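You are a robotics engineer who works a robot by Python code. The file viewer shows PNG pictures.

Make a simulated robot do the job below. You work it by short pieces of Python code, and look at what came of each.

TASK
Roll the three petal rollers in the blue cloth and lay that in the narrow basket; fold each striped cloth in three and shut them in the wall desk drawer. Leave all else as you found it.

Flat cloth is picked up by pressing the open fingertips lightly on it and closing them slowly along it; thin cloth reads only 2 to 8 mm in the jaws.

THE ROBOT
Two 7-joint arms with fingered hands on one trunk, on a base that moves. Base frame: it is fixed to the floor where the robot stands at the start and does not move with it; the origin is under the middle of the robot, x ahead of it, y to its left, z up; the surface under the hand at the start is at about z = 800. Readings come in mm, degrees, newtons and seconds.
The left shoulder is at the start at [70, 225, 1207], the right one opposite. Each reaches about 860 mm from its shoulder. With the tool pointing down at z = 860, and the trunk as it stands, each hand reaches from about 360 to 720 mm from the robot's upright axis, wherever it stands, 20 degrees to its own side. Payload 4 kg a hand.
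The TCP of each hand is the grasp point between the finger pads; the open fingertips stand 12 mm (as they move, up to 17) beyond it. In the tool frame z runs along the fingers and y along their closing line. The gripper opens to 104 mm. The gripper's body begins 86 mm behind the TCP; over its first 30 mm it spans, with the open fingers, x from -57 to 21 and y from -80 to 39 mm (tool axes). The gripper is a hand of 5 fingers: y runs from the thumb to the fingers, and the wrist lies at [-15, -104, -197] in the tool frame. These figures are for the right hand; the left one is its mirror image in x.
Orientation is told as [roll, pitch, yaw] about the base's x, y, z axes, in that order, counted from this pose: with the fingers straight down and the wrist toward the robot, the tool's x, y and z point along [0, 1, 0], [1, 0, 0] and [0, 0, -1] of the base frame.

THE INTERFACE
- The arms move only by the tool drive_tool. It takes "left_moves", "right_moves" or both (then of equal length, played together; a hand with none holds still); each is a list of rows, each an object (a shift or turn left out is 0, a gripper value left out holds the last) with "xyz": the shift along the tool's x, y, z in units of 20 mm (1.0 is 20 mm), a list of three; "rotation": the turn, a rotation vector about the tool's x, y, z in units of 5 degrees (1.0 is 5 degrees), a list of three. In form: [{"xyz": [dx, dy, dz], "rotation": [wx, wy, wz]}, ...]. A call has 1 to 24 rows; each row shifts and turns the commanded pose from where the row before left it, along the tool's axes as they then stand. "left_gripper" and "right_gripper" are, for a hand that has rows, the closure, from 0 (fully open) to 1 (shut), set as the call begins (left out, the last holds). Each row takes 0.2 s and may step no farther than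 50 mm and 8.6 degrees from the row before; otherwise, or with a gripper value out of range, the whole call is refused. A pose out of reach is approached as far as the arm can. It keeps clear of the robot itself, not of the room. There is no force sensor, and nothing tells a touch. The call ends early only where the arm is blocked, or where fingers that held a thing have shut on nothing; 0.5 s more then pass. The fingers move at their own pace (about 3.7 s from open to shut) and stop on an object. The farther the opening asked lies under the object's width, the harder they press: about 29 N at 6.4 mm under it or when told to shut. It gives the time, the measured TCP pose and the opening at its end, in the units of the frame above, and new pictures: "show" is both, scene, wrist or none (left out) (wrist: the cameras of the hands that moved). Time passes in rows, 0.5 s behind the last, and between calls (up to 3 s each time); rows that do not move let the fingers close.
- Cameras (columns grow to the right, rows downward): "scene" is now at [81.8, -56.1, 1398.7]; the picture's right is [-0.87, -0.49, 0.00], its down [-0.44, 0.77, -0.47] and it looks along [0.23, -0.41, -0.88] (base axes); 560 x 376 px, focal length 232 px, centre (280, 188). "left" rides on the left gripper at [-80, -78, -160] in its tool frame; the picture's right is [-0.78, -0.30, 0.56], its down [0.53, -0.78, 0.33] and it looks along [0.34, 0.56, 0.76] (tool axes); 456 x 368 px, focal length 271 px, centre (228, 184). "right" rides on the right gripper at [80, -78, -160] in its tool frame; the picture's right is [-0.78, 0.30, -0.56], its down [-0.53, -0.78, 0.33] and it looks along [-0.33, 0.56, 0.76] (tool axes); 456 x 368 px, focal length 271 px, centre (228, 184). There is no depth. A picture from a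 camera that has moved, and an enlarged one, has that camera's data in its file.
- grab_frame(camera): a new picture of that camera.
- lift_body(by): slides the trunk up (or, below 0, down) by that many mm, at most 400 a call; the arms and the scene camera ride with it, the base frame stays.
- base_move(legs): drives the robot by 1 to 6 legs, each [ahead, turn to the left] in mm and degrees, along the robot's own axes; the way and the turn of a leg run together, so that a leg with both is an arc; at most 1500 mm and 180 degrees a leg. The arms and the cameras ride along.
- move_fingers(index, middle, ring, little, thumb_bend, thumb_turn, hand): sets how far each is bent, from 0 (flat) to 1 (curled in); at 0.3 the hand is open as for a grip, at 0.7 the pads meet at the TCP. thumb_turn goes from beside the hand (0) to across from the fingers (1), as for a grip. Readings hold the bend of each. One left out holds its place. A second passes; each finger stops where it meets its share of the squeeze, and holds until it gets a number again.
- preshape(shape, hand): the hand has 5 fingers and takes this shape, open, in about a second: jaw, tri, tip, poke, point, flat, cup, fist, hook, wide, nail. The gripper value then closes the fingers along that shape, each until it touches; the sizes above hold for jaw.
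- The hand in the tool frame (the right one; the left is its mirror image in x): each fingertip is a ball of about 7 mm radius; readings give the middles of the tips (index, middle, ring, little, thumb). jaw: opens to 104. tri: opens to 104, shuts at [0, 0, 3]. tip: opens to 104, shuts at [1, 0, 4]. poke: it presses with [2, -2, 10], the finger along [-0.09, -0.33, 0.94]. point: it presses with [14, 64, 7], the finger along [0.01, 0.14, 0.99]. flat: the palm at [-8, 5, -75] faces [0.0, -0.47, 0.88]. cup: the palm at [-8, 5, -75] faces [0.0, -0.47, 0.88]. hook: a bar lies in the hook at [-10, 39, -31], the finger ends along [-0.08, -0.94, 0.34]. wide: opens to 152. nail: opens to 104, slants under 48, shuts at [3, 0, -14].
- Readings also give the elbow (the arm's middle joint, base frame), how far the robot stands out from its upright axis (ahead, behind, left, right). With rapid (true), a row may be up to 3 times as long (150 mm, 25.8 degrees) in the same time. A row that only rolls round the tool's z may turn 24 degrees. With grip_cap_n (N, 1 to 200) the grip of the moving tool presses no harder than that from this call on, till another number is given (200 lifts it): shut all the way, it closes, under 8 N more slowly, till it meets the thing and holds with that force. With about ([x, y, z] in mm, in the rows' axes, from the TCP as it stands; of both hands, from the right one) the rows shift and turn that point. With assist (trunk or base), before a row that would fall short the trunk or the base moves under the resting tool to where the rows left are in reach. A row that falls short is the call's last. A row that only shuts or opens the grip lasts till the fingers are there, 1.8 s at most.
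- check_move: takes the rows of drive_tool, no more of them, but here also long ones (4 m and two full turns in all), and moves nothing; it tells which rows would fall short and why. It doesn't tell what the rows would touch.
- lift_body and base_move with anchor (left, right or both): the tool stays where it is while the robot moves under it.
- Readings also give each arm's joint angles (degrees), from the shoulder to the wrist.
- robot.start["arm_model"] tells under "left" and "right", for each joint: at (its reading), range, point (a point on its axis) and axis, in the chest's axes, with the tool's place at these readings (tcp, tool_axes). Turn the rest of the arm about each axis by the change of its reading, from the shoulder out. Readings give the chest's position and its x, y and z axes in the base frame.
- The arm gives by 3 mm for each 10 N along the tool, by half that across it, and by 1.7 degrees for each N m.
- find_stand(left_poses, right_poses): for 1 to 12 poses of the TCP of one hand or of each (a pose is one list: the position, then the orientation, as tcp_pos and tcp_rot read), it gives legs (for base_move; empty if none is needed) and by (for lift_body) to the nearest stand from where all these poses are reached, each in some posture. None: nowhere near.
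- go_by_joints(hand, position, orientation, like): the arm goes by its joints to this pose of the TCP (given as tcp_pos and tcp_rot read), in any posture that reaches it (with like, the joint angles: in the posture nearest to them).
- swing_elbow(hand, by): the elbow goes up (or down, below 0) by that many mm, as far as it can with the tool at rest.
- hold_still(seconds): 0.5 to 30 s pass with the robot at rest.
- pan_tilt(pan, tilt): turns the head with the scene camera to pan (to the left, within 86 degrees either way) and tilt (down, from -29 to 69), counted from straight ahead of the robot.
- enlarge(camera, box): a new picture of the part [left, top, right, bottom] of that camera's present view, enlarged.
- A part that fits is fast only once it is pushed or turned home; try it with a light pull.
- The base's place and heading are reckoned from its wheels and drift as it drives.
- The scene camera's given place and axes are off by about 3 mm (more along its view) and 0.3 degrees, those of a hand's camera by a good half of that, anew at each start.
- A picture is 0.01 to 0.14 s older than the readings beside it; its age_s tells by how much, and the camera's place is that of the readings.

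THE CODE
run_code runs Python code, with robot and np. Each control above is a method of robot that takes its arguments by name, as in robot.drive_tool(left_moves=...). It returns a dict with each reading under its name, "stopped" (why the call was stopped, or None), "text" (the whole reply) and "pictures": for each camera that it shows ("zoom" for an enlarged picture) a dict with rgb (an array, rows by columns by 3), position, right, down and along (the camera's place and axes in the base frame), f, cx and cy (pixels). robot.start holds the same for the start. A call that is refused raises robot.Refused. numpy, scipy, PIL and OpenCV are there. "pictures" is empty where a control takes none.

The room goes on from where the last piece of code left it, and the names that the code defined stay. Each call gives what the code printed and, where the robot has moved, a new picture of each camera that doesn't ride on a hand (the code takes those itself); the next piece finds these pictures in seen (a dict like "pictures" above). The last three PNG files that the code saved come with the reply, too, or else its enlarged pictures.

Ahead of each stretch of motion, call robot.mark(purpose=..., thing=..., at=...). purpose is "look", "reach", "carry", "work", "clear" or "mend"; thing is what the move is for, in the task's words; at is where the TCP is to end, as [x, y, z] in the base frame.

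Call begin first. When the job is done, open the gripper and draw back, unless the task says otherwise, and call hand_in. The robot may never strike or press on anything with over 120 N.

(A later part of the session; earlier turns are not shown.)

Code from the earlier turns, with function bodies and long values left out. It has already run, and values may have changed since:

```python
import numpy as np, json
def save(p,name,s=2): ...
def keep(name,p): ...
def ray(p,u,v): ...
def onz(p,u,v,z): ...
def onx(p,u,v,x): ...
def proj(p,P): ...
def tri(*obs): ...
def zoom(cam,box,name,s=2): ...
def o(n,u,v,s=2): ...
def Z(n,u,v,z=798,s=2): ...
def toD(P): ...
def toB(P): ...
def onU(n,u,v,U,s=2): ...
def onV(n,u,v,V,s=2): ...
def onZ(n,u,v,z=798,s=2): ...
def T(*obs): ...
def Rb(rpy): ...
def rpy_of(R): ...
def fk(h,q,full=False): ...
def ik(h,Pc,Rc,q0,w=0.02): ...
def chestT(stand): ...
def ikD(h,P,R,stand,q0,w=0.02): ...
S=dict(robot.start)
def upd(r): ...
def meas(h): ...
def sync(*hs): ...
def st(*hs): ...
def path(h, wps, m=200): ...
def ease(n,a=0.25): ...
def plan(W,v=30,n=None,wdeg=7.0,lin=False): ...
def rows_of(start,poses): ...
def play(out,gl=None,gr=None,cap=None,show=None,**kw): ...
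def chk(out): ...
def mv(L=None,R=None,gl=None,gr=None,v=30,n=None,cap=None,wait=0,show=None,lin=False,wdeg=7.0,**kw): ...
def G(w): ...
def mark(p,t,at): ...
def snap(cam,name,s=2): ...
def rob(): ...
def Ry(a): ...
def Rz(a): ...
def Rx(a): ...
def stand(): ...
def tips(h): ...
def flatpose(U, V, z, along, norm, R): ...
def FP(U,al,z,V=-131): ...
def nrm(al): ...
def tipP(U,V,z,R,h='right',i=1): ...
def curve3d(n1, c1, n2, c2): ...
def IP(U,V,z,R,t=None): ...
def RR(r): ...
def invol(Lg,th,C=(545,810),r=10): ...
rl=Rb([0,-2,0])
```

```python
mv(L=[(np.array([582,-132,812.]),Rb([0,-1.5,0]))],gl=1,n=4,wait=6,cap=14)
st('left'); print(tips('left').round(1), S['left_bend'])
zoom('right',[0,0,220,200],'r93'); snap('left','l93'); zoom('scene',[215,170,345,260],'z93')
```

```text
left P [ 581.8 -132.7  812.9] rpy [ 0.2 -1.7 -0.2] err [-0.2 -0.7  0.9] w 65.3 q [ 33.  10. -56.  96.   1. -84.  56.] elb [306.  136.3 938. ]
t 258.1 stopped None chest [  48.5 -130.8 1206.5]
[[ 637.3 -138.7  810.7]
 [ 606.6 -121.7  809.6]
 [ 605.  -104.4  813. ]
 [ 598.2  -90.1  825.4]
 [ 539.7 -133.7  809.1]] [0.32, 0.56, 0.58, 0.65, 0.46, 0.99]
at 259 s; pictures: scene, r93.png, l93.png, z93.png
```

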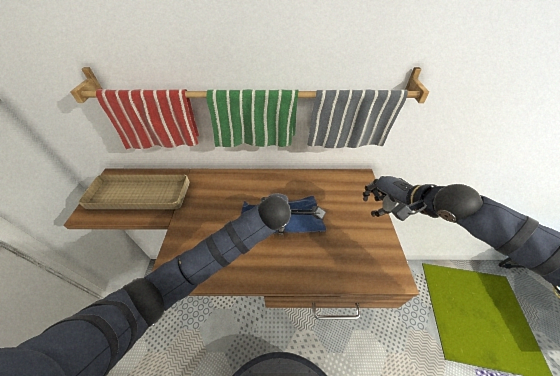

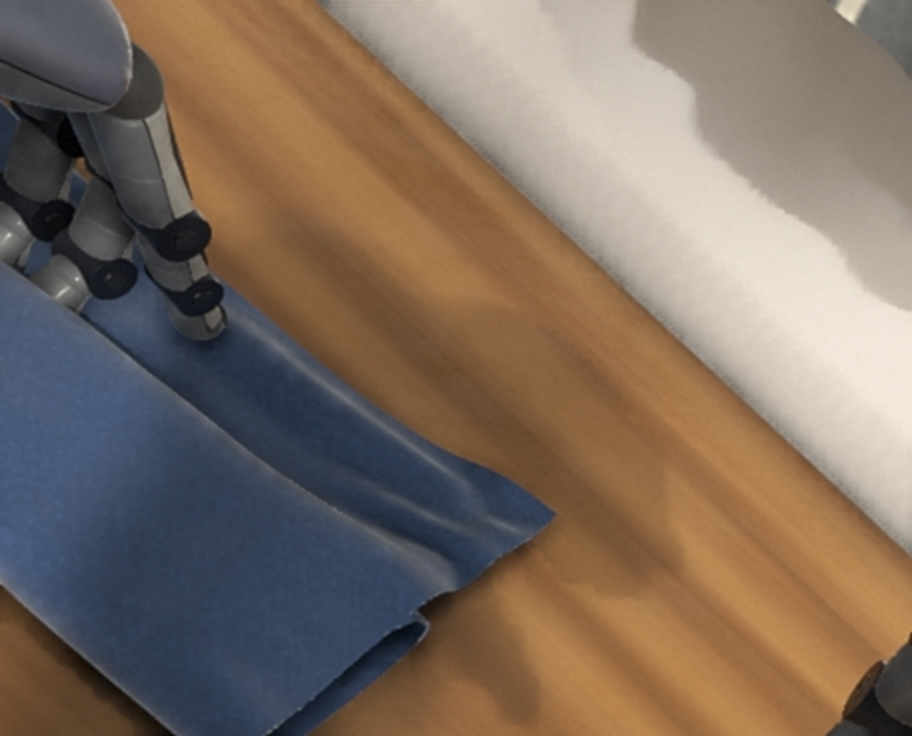

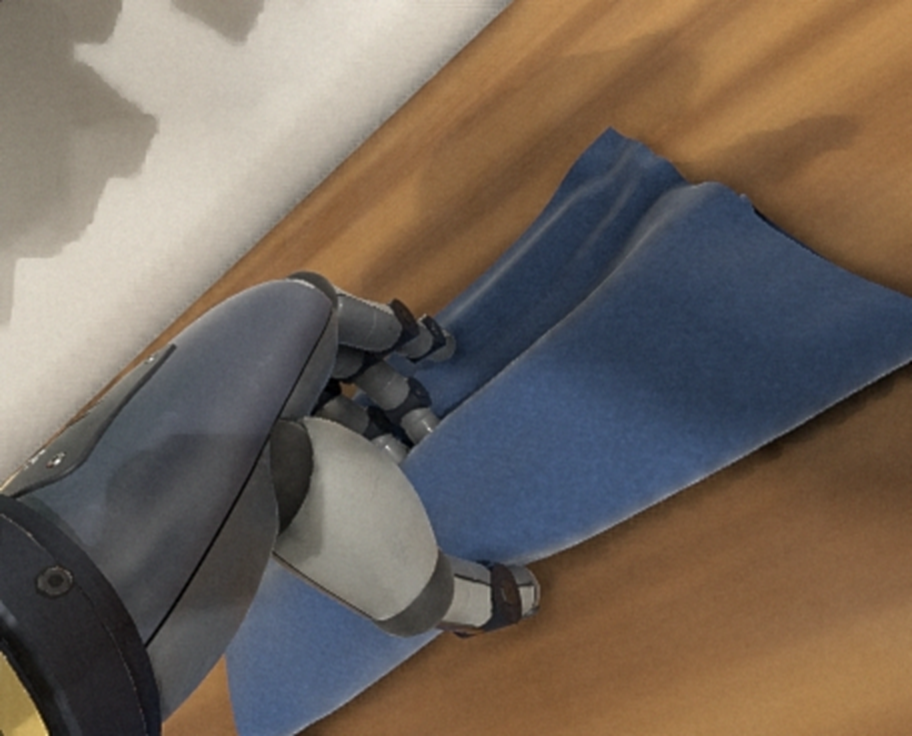

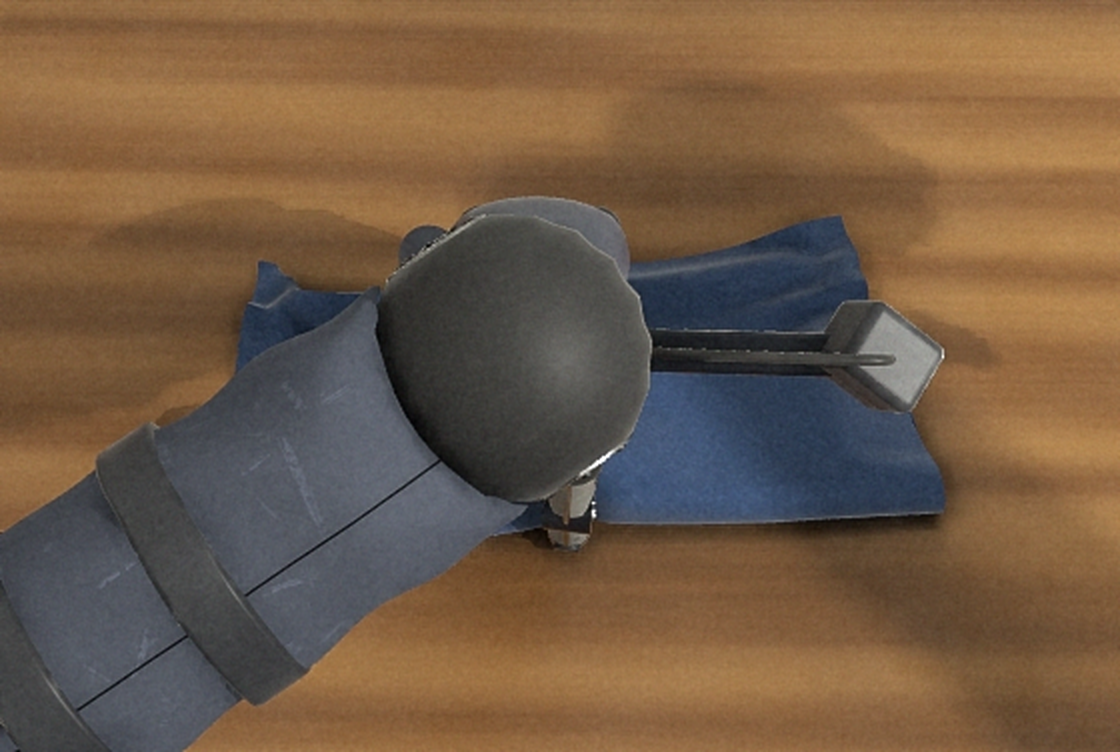

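```python
mv(L=[(np.array([580,-132,814.]),Rb([0,-2.5,0]))],gl=1,n=2,wait=5,cap=16)
st('left'); print(tips('left').round(1), S['left_bend'])
zoom('right',[0,0,220,200],'r94'); snap('left','l94')
```

```text
left P [ 579.1 -133.2  815.5] rpy [ 0.1 -2.8 -0.3] err [-0.9 -1.2  1.5] w 15.4 q [ 33.  10. -56.  97.  -0. -84.  56.] elb [304.3 137.7 937. ]
t 264.0 stopped None chest [  48.1 -130.9 1206.6]
[[ 606.2 -139.3  812.2]
 [ 586.7 -120.9  808.8]
 [ 600.1 -105.2  816.3]
 [ 588.4  -90.8  828.7]
 [ 564.5 -137.4  811.2]] [0.55, 0.67, 0.6, 0.7, 0.64, 1.0]
at 265 s; pictures: scene, r94.png, l94.png
```

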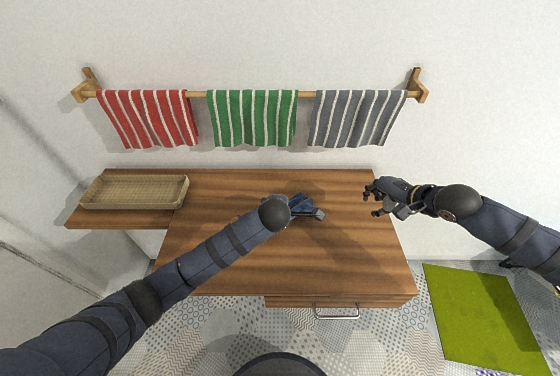

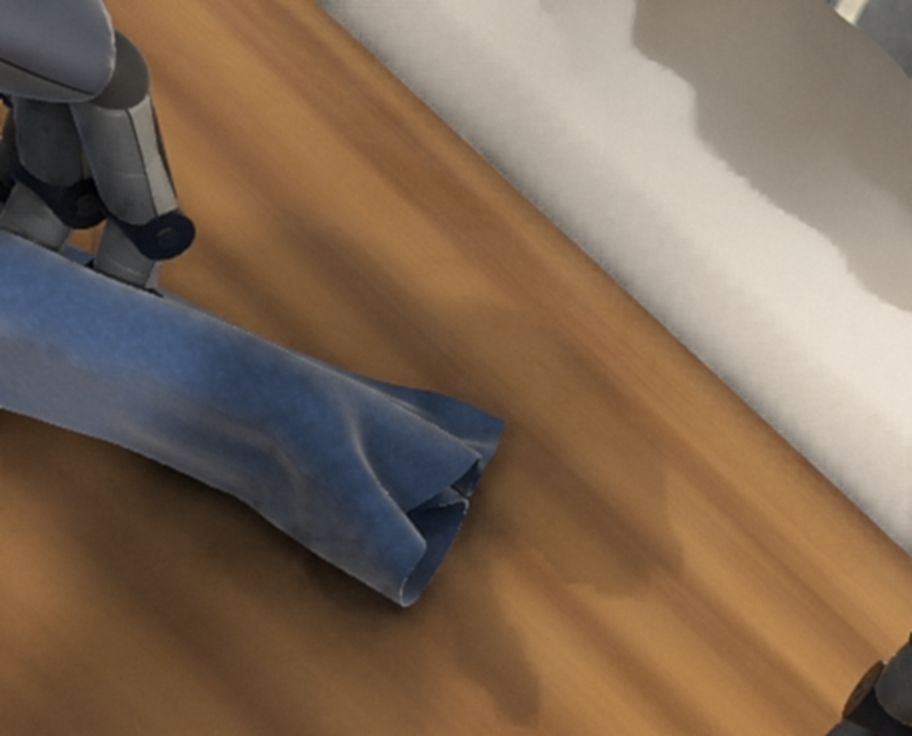

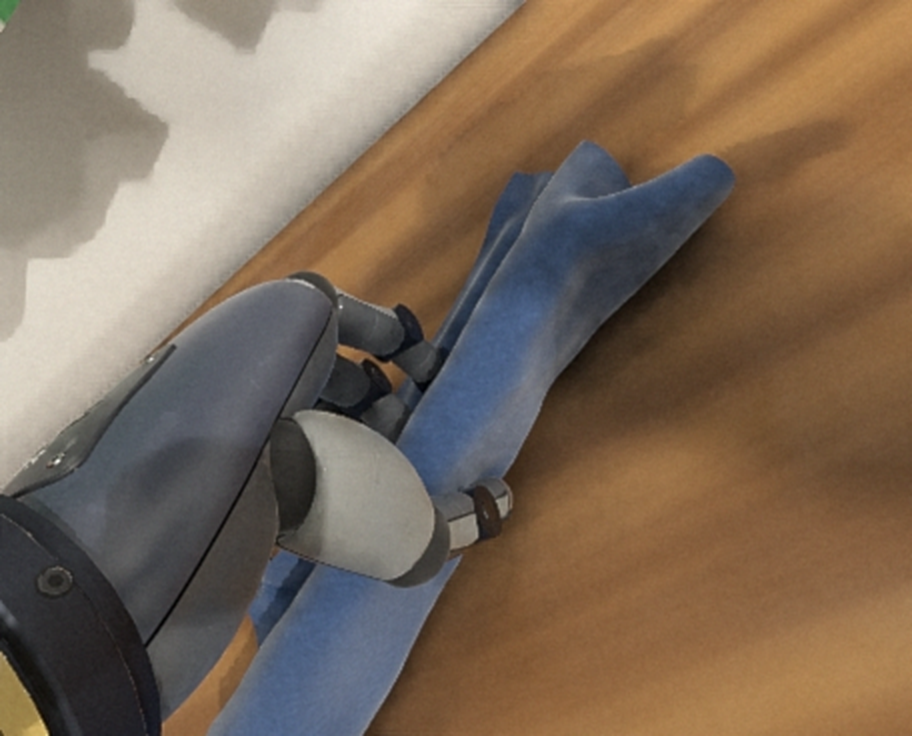

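```python
zoom('scene',[225,180,335,260],'z94'); zoom('right',[50,85,140,175],'r95'); snap('left','l95')
print(T(o('r94',405,605),o('l94',733,180)), T(o('r94',503,420),o('l94',517,173)), T(o('r94',478,460),o('l94',588,141)))
```

```text
(array([ 612.8, -255.9,  817.9]), [4.6, 4.1]) (array([ 719.4, -199.5,  791.7]), [0.1, 0.0]) (array([ 662.5, -230. ,  826.6]), [1.2, 1.0])
at 269 s; pictures: z94.png, r95.png, l95.png
```

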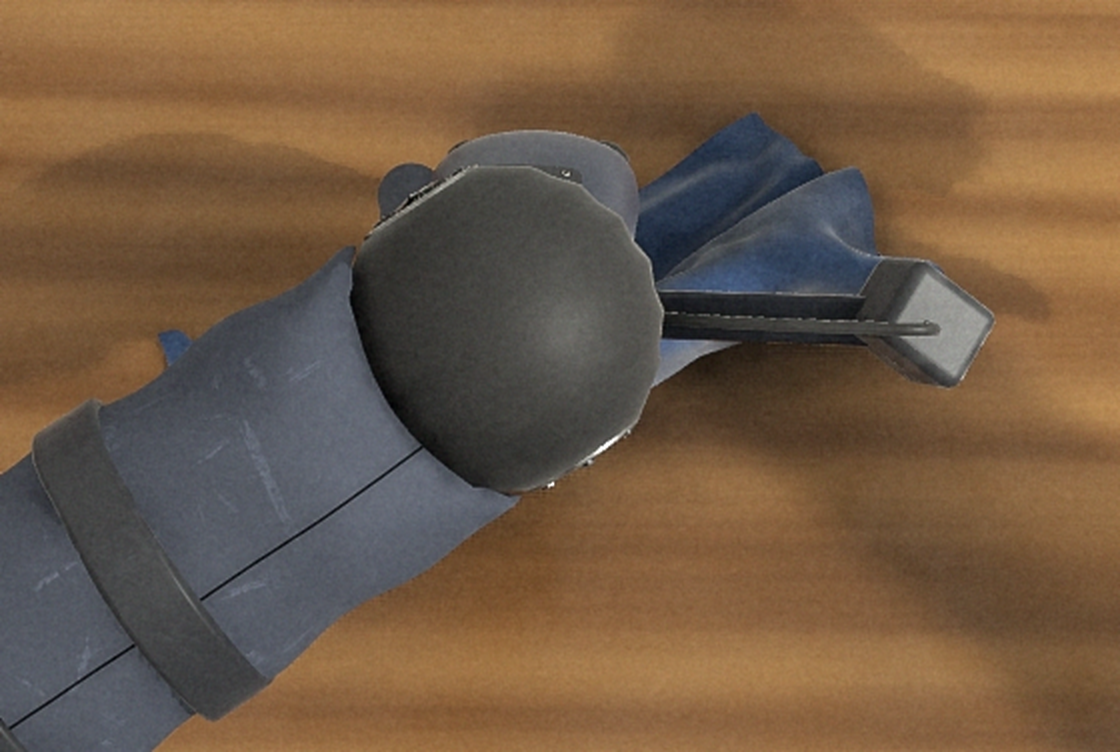

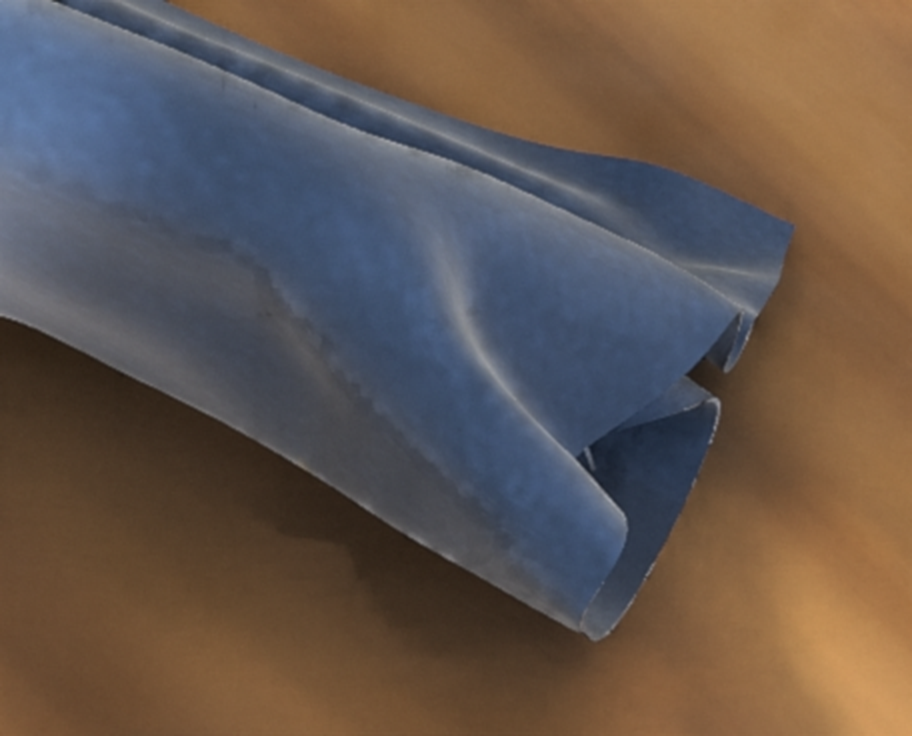

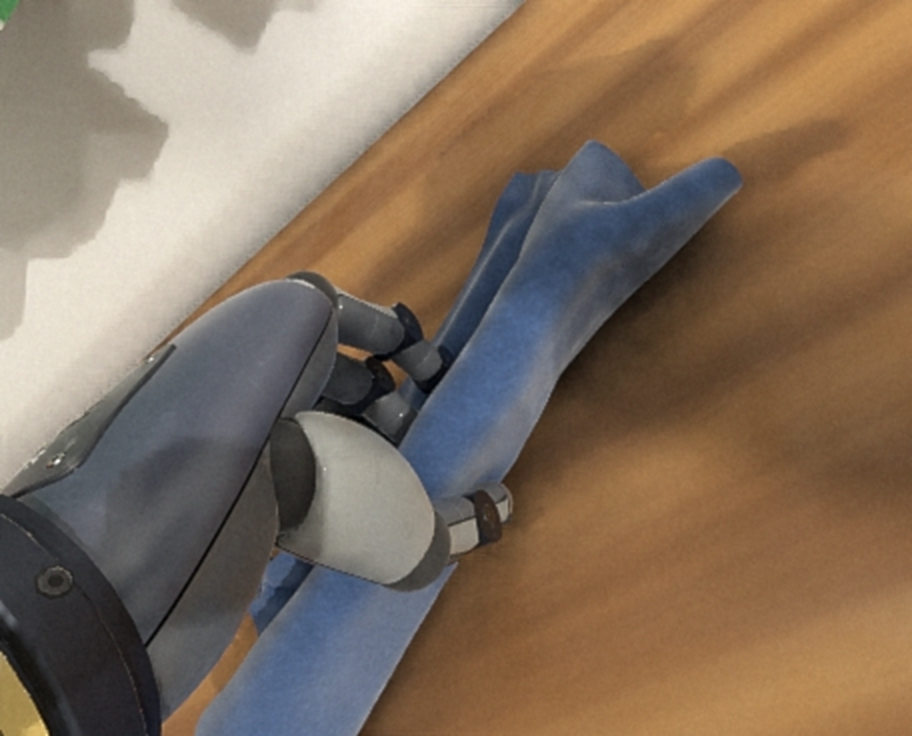

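```python
mark('carry','blue cloth roll',[699,357,815])
mv(L=[(np.array([578,-130,850.]),Rb([0,-2,0]))],n=7)
st('left'); print(tips('left').round(1), S['left_bend'])
zoom('right',[0,0,220,200],'r96'); snap('left','l96'); zoom('scene',[205,160,355,260],'z96')
```

```text
left P [ 577.2 -131.6  850.3] rpy [ 0.1 -2.2 -0.3] err [-0.8 -1.6  0.3] w 17.3 q [ 35.  10. -54. 101.   2. -90.  54.] elb [313.7 136.4 943. ]
t 270.5 stopped None chest [  48.6 -131.  1206.6]
[[ 605.6 -137.5  847. ]
 [ 584.6 -120.5  843.8]
 [ 597.2 -104.9  851.4]
 [ 586.7  -89.3  863.4]
 [ 561.5 -134.9  847. ]] [0.54, 0.67, 0.61, 0.7, 0.63, 1.0]
at 271 s; pictures: scene, r96.png, l96.png, z96.png
```

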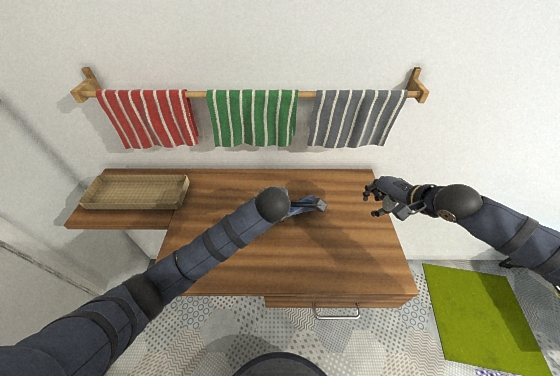

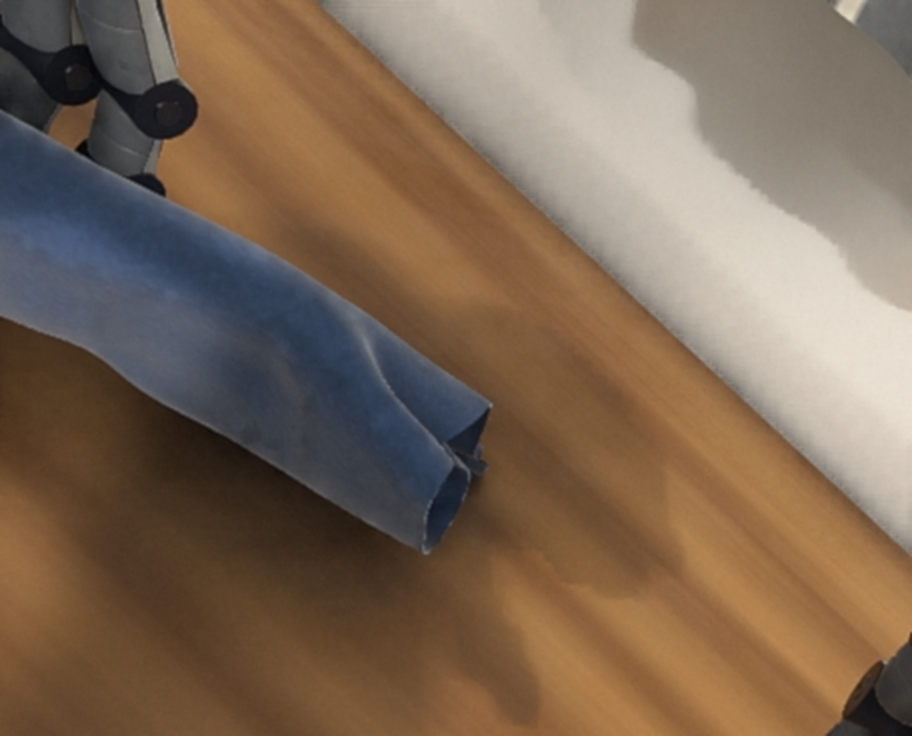

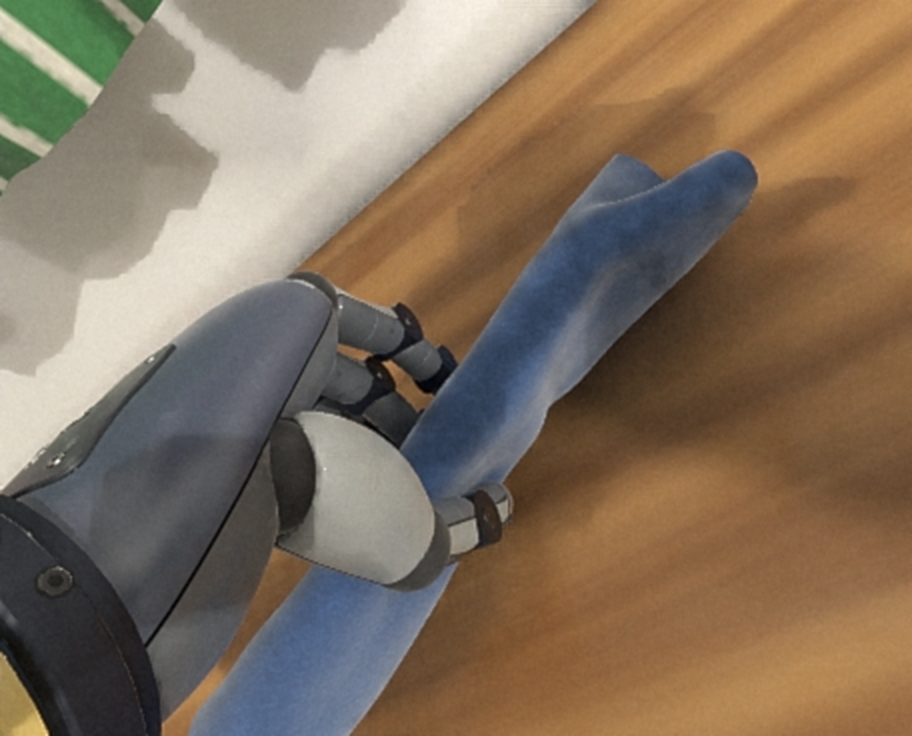

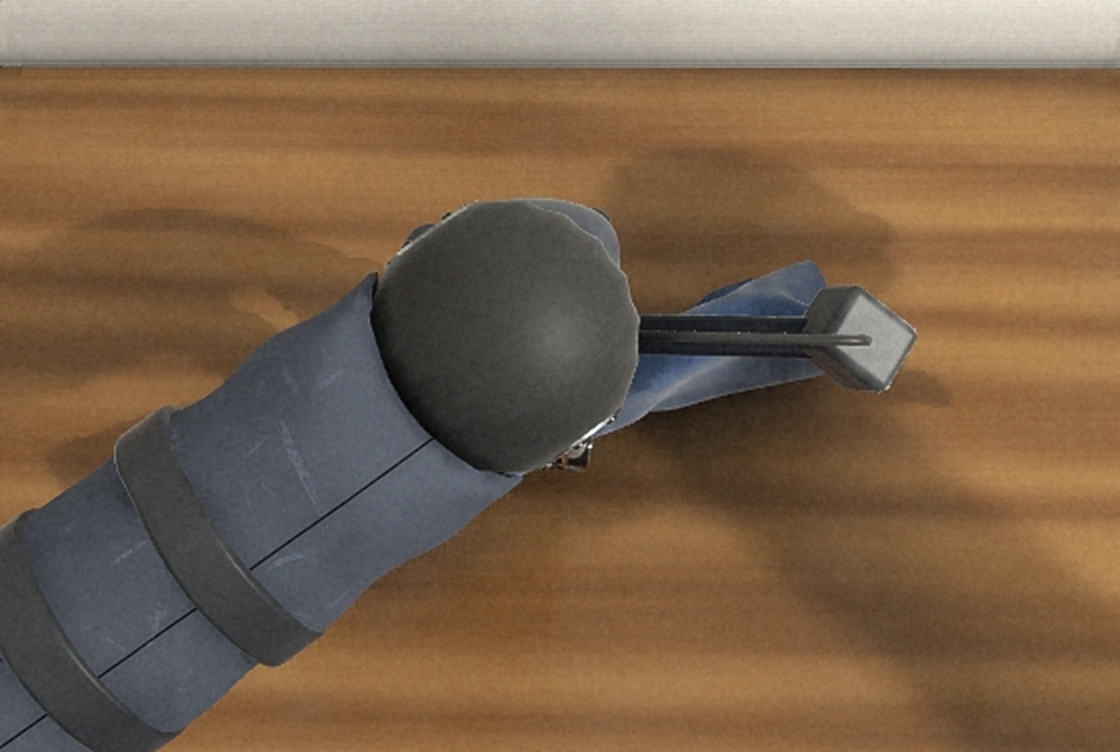

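```python
print(T(o('r96',490,403),o('l96',618,155),o('z96',808,262)))
print(T(o('r96',430,520),o('l96',750,165)))
print(T(o('r96',88,350),o('l96',548,405)))
for yw in (0,-15,-25):
  for pt in (0,10):
    print(yw,pt,ikD('left',[699,357,820],Rb([0,pt,yw]),stand(),S['left_joint angles']))
print([j['range'] for j in robot.start['arm_model']['left']['joints']] if 'joints' in robot.start['arm_model']['left'] else robot.start['arm_model']['left'])
print(S['stands out'],S['trunk travel left (down, up)'])
```

```text
(array([ 651.5, -233.4,  856.5]), [1.2, 1.2, 0.4])
(array([ 607.6, -257.8,  858.4]), [4.4, 3.6])
(array([ 590.5, -163.7,  833.9]), [1.5, 0.9])
0 0 (array([ 39.1,  41.4, -19.5,  56.3,  50.8, -55.2, -11.3]), np.float64(0.0), np.float64(0.0), array([ 290.6,  308.1, 1022.8]), array([ 594.5,  372. , 1017.3]))
0 10 (array([ 49. ,  36.8, -21.3,  44. ,  46.5, -64.4, -15. ]), np.float64(0.0), np.float64(0.0), array([ 331.7,  287.2, 1044.3]), array([ 630.3,  372. , 1032.4]))
-15 0 (array([ 42.6,  37.8, -11.9,  47.3,  57.3, -60.7, -37.9]), np.float64(0.0), np.float64(0.0), array([ 309.4,  294.3, 1026. ]), array([ 601.9,  398.5, 1017.2]))
-15 10 (array([ 52.8,  34.8, -17.7,  35.6,  50.8, -66.6, -37.3]), np.float64(0.0), np.float64(0.0), array([ 347.2,  278.6, 1055.8]), array([ 636.5,  389.2, 1032.4]))
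-25 0 (array([ 47.4,  35.7,  -8.5,  38.4,  59.3, -65.4, -54.5]), np.float64(0.0), np.float64(0.0), array([ 328.9,  285.6, 1038.8]), array([ 610.6,  414.7, 1017.2]))
-25 10 (array([ 57.5,  32.9, -15.5,  26.6,  51.7, -68.3, -52.8]), np.float64(0.1), np.float64(0.0), array([ 363.5,  270.2, 1072.3]), array([ 643. ,  399.5, 1032.4]))
{'at': [1.42, -7.27, -52.52, 114.51, -31.77, -95.02, 41.79], 'range': [[-66.0, 170.0], [-23.0, 147.0], [-147.0, 147.0], [2.0, 144.0], [-164.0, 164.0], [-115.0, 115.0], [-172.0, 172.0]], 'point': [[69.9, 155.3, 0.0], [69.9, 225.3, 0.0], [72.3, 212.7, -98.2], [90.1, 167.7, -324.9], [149.3, 93.1, -290.7], [263.3, -46.8, -181.8], [296.4, -46.8, -225.8]], 'axis': [[0.0, -1.0, 0.0002], [0.9997, 0.0, 0.0249], [-0.0247, 0.1267, 0.9916], [-0.7952, -0.6036, 0.0573], [-0.541, 0.6636, -0.5166], [-0.5319, -0.7458, -0.401], [-0.6015, -0.0005, 0.7988]], 'slides': [False, False, False, False, False, False, False], 'tcp': [367.7, -61.7, -379.1], 'tool_axes': [[-0.0005, 1.0, 0.0003], [1.0, 0.0005, -0.0003], [-0.0003, 0.0003, -1.0]]}
[580.0, 270.0, 330.0, 600.0] [-702.0, 238.0]
at 271 s; pictures: none, as the robot has not moved
```

```python
wl=[(np.array([578,-80,900.]),Rb([0,-1,-4])),(np.array([590,150,918.]),Rb([0,0,-16])),(np.array([612,310,910.]),Rb([0,0,-24])),(np.array([632,355,900.]),Rb([0,2,-25]))]
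out=plan({'left':wl},v=34); t=chk(out)['text']; print(len(out['left']),t[:200])
if 'short' not in t:
    play(out); st('left'); print(tips('left').round(1))
    zoom('scene',[60,130,210,240],'z97'); snap('left','l97')
```

```text
20 every row is in reach
left fingertips at the last pose, as now bent (base frame): [[735.0, 41.0, 896.0], [734.0, 68.0, 894.0], [755.0, 68.0, 901.0], [761.0, 86.0, 913.0], [708.0, 75.0, 899.0]]
left P [632.5 353.  901.6] rpy [  0.2   1.7 -25.1] err [ 0.5 -2.   1.6] w 17.3 q [ 36.  56. -20.  72.  75. -69. -32.] elb [ 244.2  363.8 1063. ]
t 278.9 stopped None chest [  48.7 -130.3 1206.7]
[[655.6 335.8 896.3]
 [643.5 360.1 894.6]
 [661.9 368.8 901.4]
 [659.6 387.1 914.2]
 [616.6 357.6 899.1]]
at 280 s; pictures: scene, z97.png, l97.png
```

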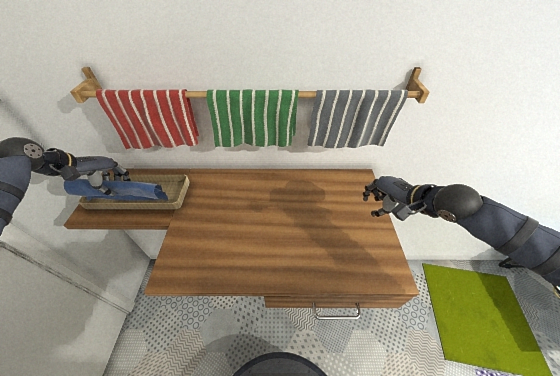

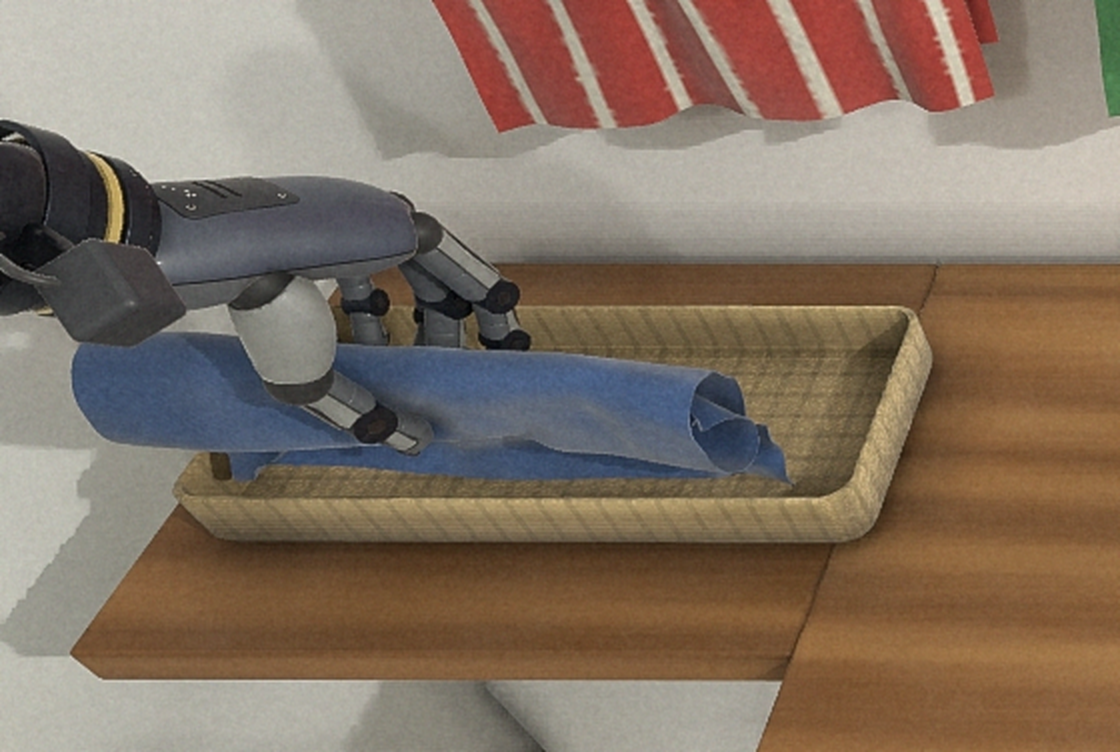

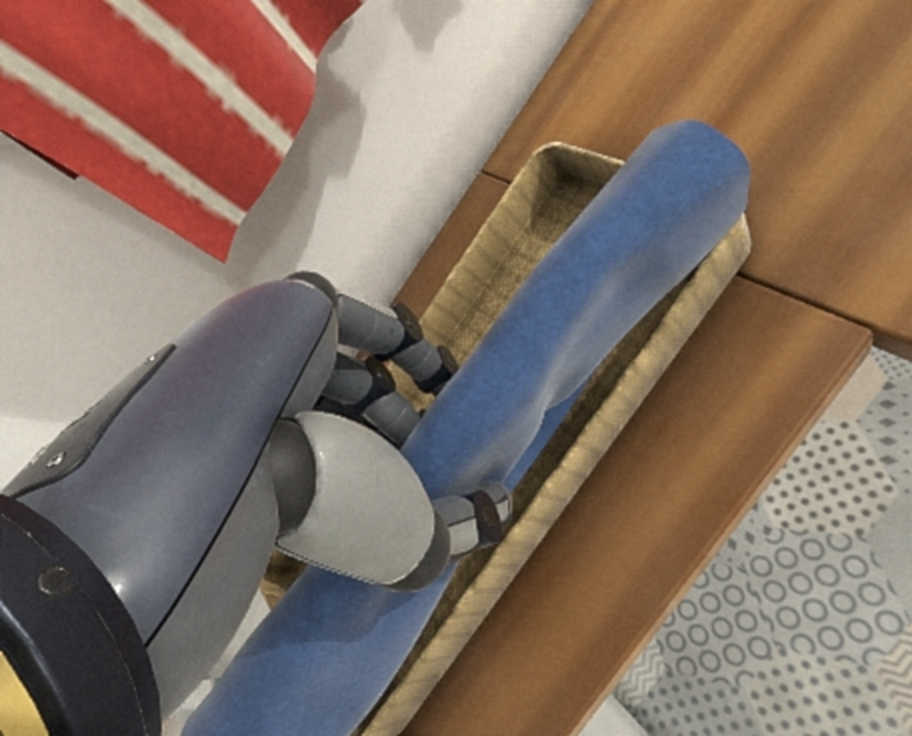

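```python
for nm,p,U in [('right end',(720,422),630),('left end',(76,385),628),('tail R',(790,485),648),('tail mid',(560,480),645),('tail L',(235,478),645),('top',(560,352),640),('bottom',(620,460),620)]:
    print(nm,onU('z97',*p,U).round(0))
print(T(o('z97',712,372),o('l97',680,122)), T(o('z97',735,472),o('l97',748,200)))
zoom('scene',[140,170,180,207],'z98'); zoom('scene',[62,165,112,205],'z99')
```

```text
right end [630. 233. 894.]
left end [628. 496. 919.]
tail R [648. 232. 828.]
tail mid [645. 337. 835.]
tail L [645. 489. 836.]
top [640. 292. 928.]
bottom [620. 279. 880.]
(array([629.8, 225.4, 923.7]), [2.2, 3.1]) (array([612.5, 224.1, 883.8]), [1.9, 2.5])
at 283 s; pictures: z98.png, z99.png
```

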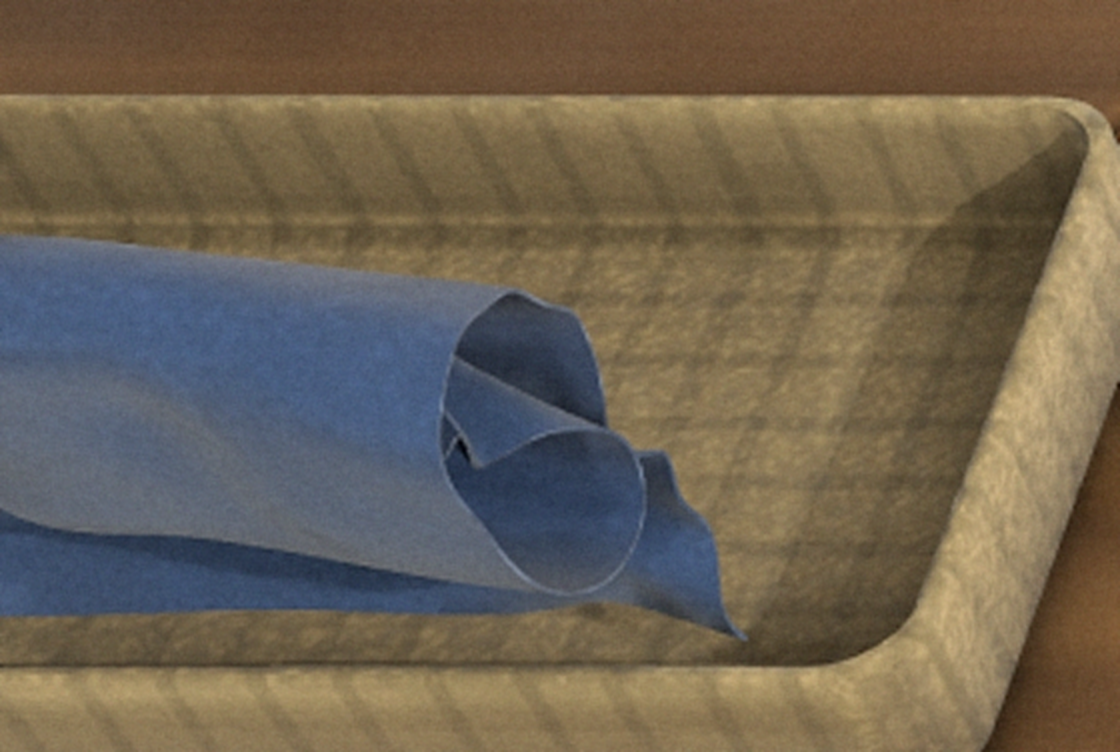

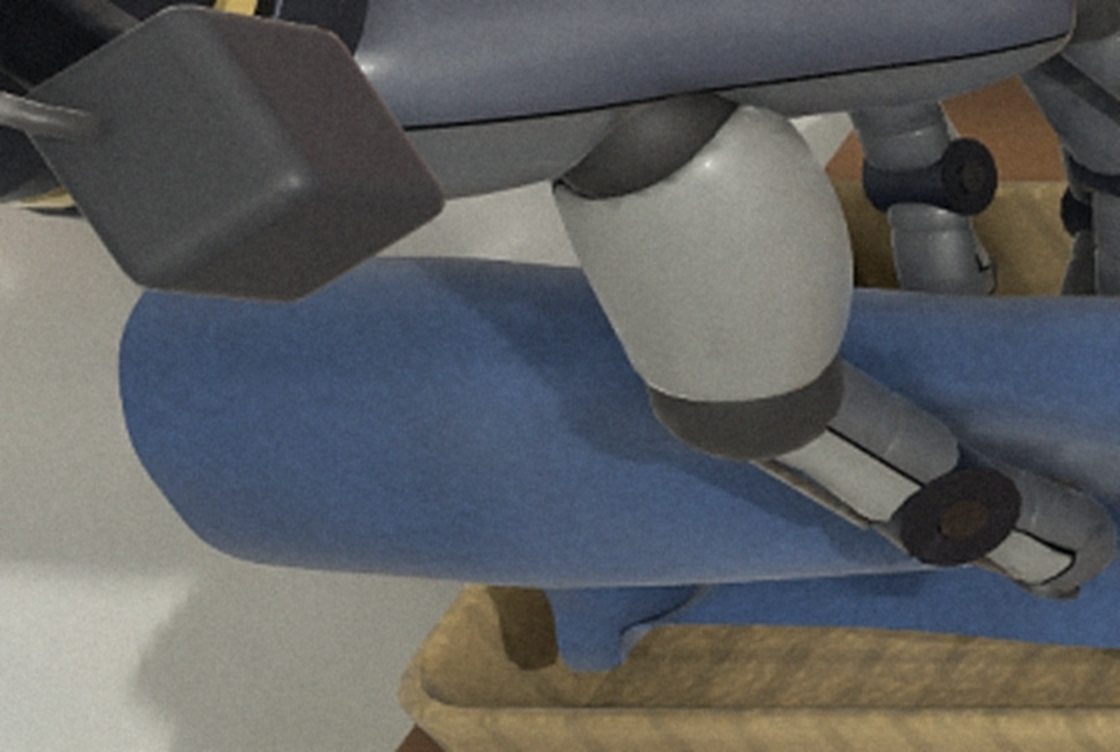

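```python
rl=Rb([0,2,-25])
wl=[(np.array([640,354,876.]),rl),(np.array([668,354,862.]),rl),(np.array([694,354,842.]),rl),(np.array([702,354,828.]),Rb([0,0,-25])),(np.array([698,354,821.]),Rb([0,-3,-25]))]
out=plan({'left':wl},v=14); t=chk(out)['text']; print(len(out['left']),t[:100])
if 'short' not in t:
    play(out); st('left'); print(tips('left').round(1))
    zoom('scene',[60,140,200,230],'z100'); snap('left','l100')
```

```text
11 every row is in reach
left fingertips at the last pose, as now bent (base frame): [[795.0, 13.0, 820
left P [698.3 352.5 822.3] rpy [  0.3  -2.8 -25.2] err [ 0.3 -1.5  1.3] w 17.3 q [ 46.  41. -21.  43.  74. -59. -52.] elb [ 310.6  308.  1043. ]
t 286.6 stopped None chest [  48.7 -130.6 1206.7]
[[721.6 335.1 819.3]
 [709.8 359.4 815.9]
 [727.7 368.3 823.7]
 [724.5 386.9 835.7]
 [682.6 357.  818.5]]
at 287 s; pictures: scene, z100.png, l100.png
```

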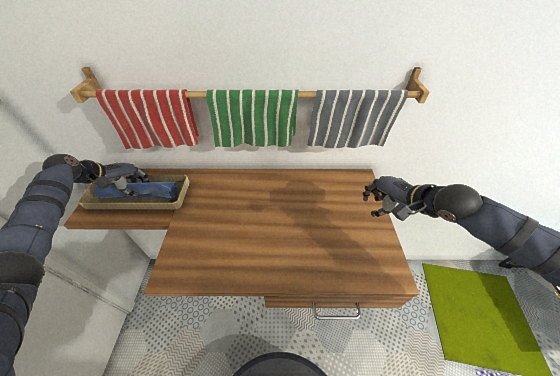

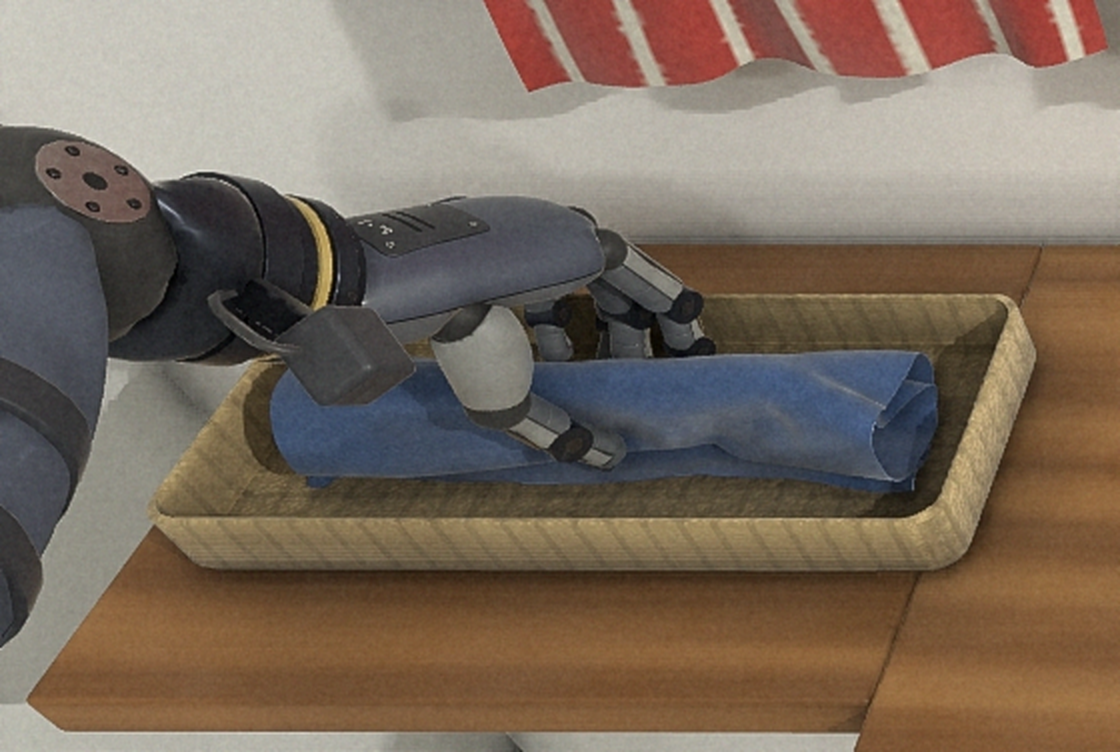

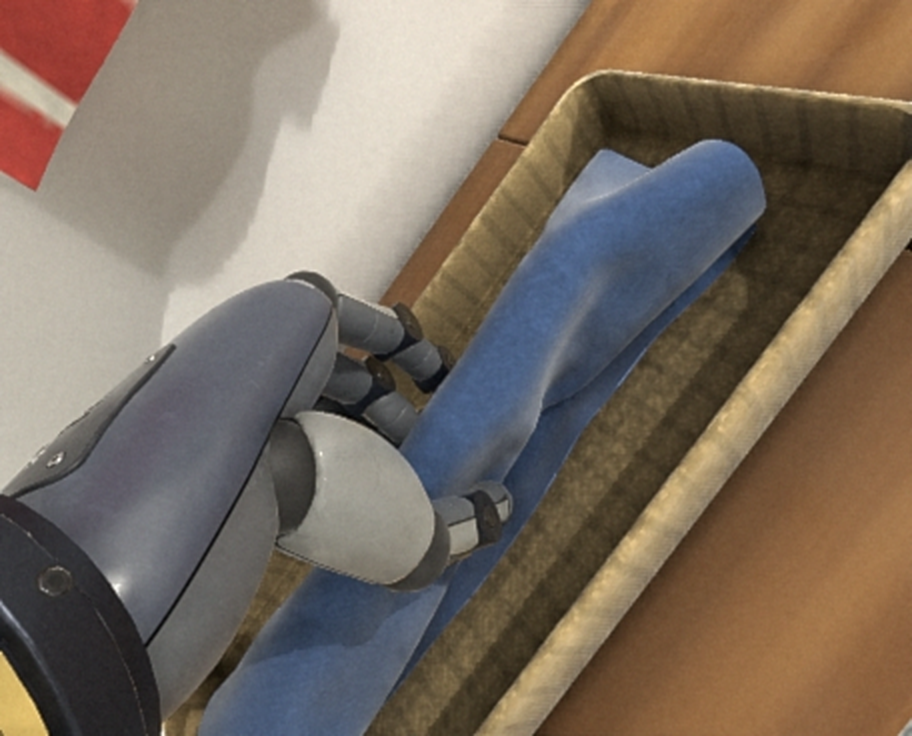

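```python
mv(L=[(np.array([695,355,817.]),Rb([0,-3,-24]))],n=2)
mark('clear','blue cloth roll',[690,355,890])
mv(L=[(np.array([692,355,818.]),Rb([0,-3,-16]))],gl=G(62),n=7,wait=1)
st('left'); print(tips('left').round(1))
zoom('scene',[60,140,200,230],'z101'); snap('left','l101')
```

```text
left P [692.7 353.7 819.8] rpy [  0.3  -2.9 -16.3] err [ 0.7 -1.3  1.8] w 61.3 q [ 40.  44. -21.  52.  68. -55. -36.] elb [ 287.7  317.5 1031. ]
t 289.2 stopped None chest [  48.6 -130.6 1206.6]
[[728.1 337.6 817.9]
 [732.4 353.5 818.4]
 [736.8 369.8 821.6]
 [740.3 383.4 833. ]
 [656.  365.  815.1]]
at 289 s; pictures: scene, z101.png, l101.png
```

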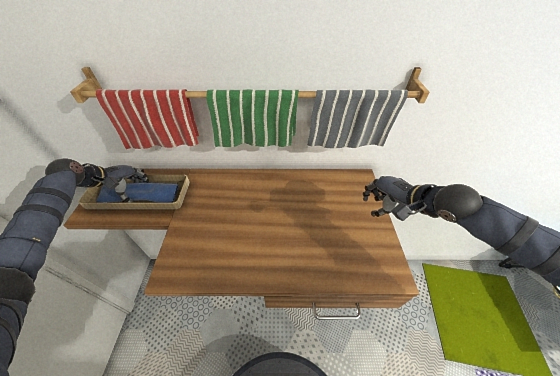

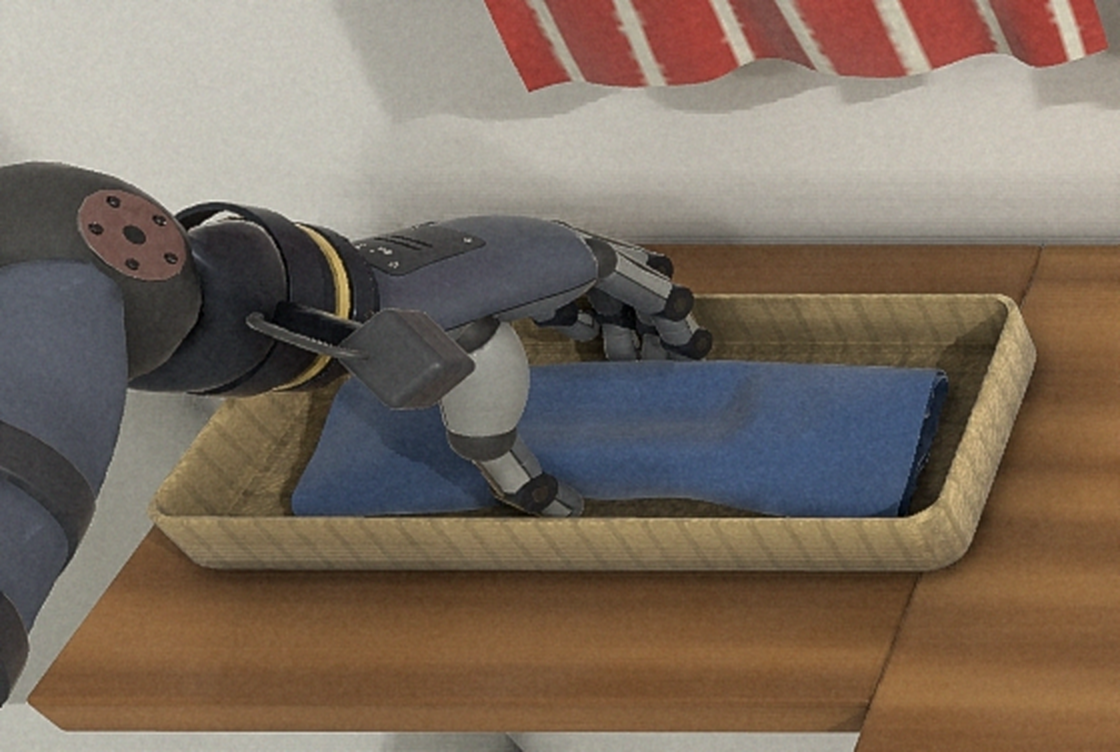

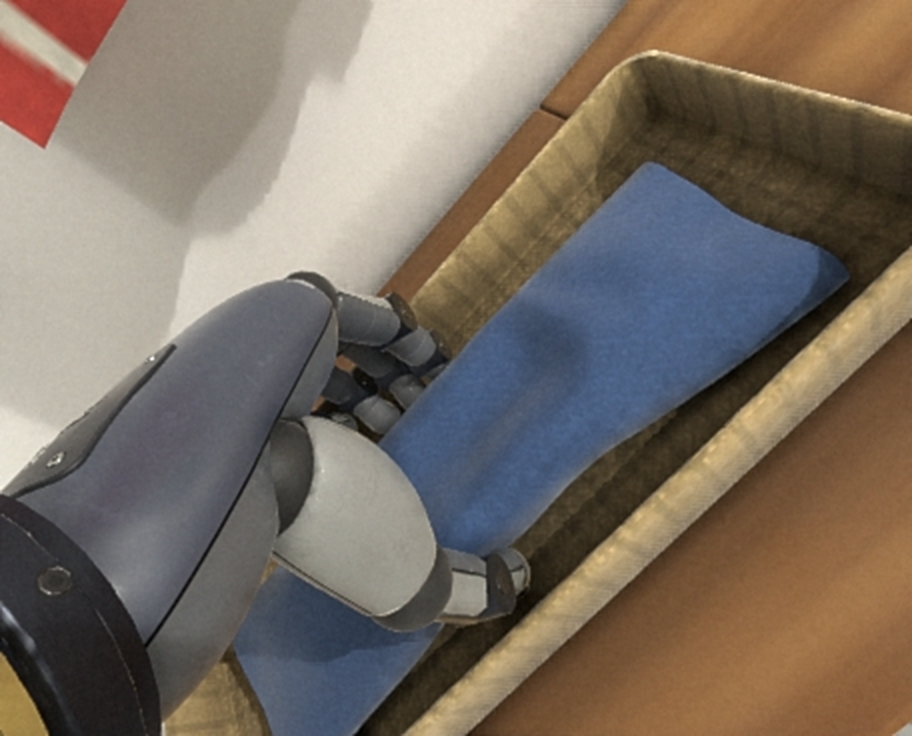

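```python
mv(L=[(np.array([697,355,826.]),Rb([0,-3,-10])),(np.array([698,355,850.]),Rb([0,-3,-8])),(np.array([680,352,890.]),Rb([0,-5,-5]))],gl=G(76),n=9)
st('left')
zoom('scene',[60,140,200,230],'z102'); snap('left','l102'); zoom('scene',[150,172,195,206],'z103')
```

```text
left P [679.8 350.3 891.1] rpy [ 0.4 -5.1 -5.4] err [-0.2 -1.7  1.1] w 74.0 q [ 35.  52. -21.  73.  60. -56.  -8.] elb [ 252.1  350.9 1047. ]
t 291.4 stopped None chest [  48.4 -130.6 1207. ]
at 291 s; pictures: scene, z102.png, l102.png, z103.png
```

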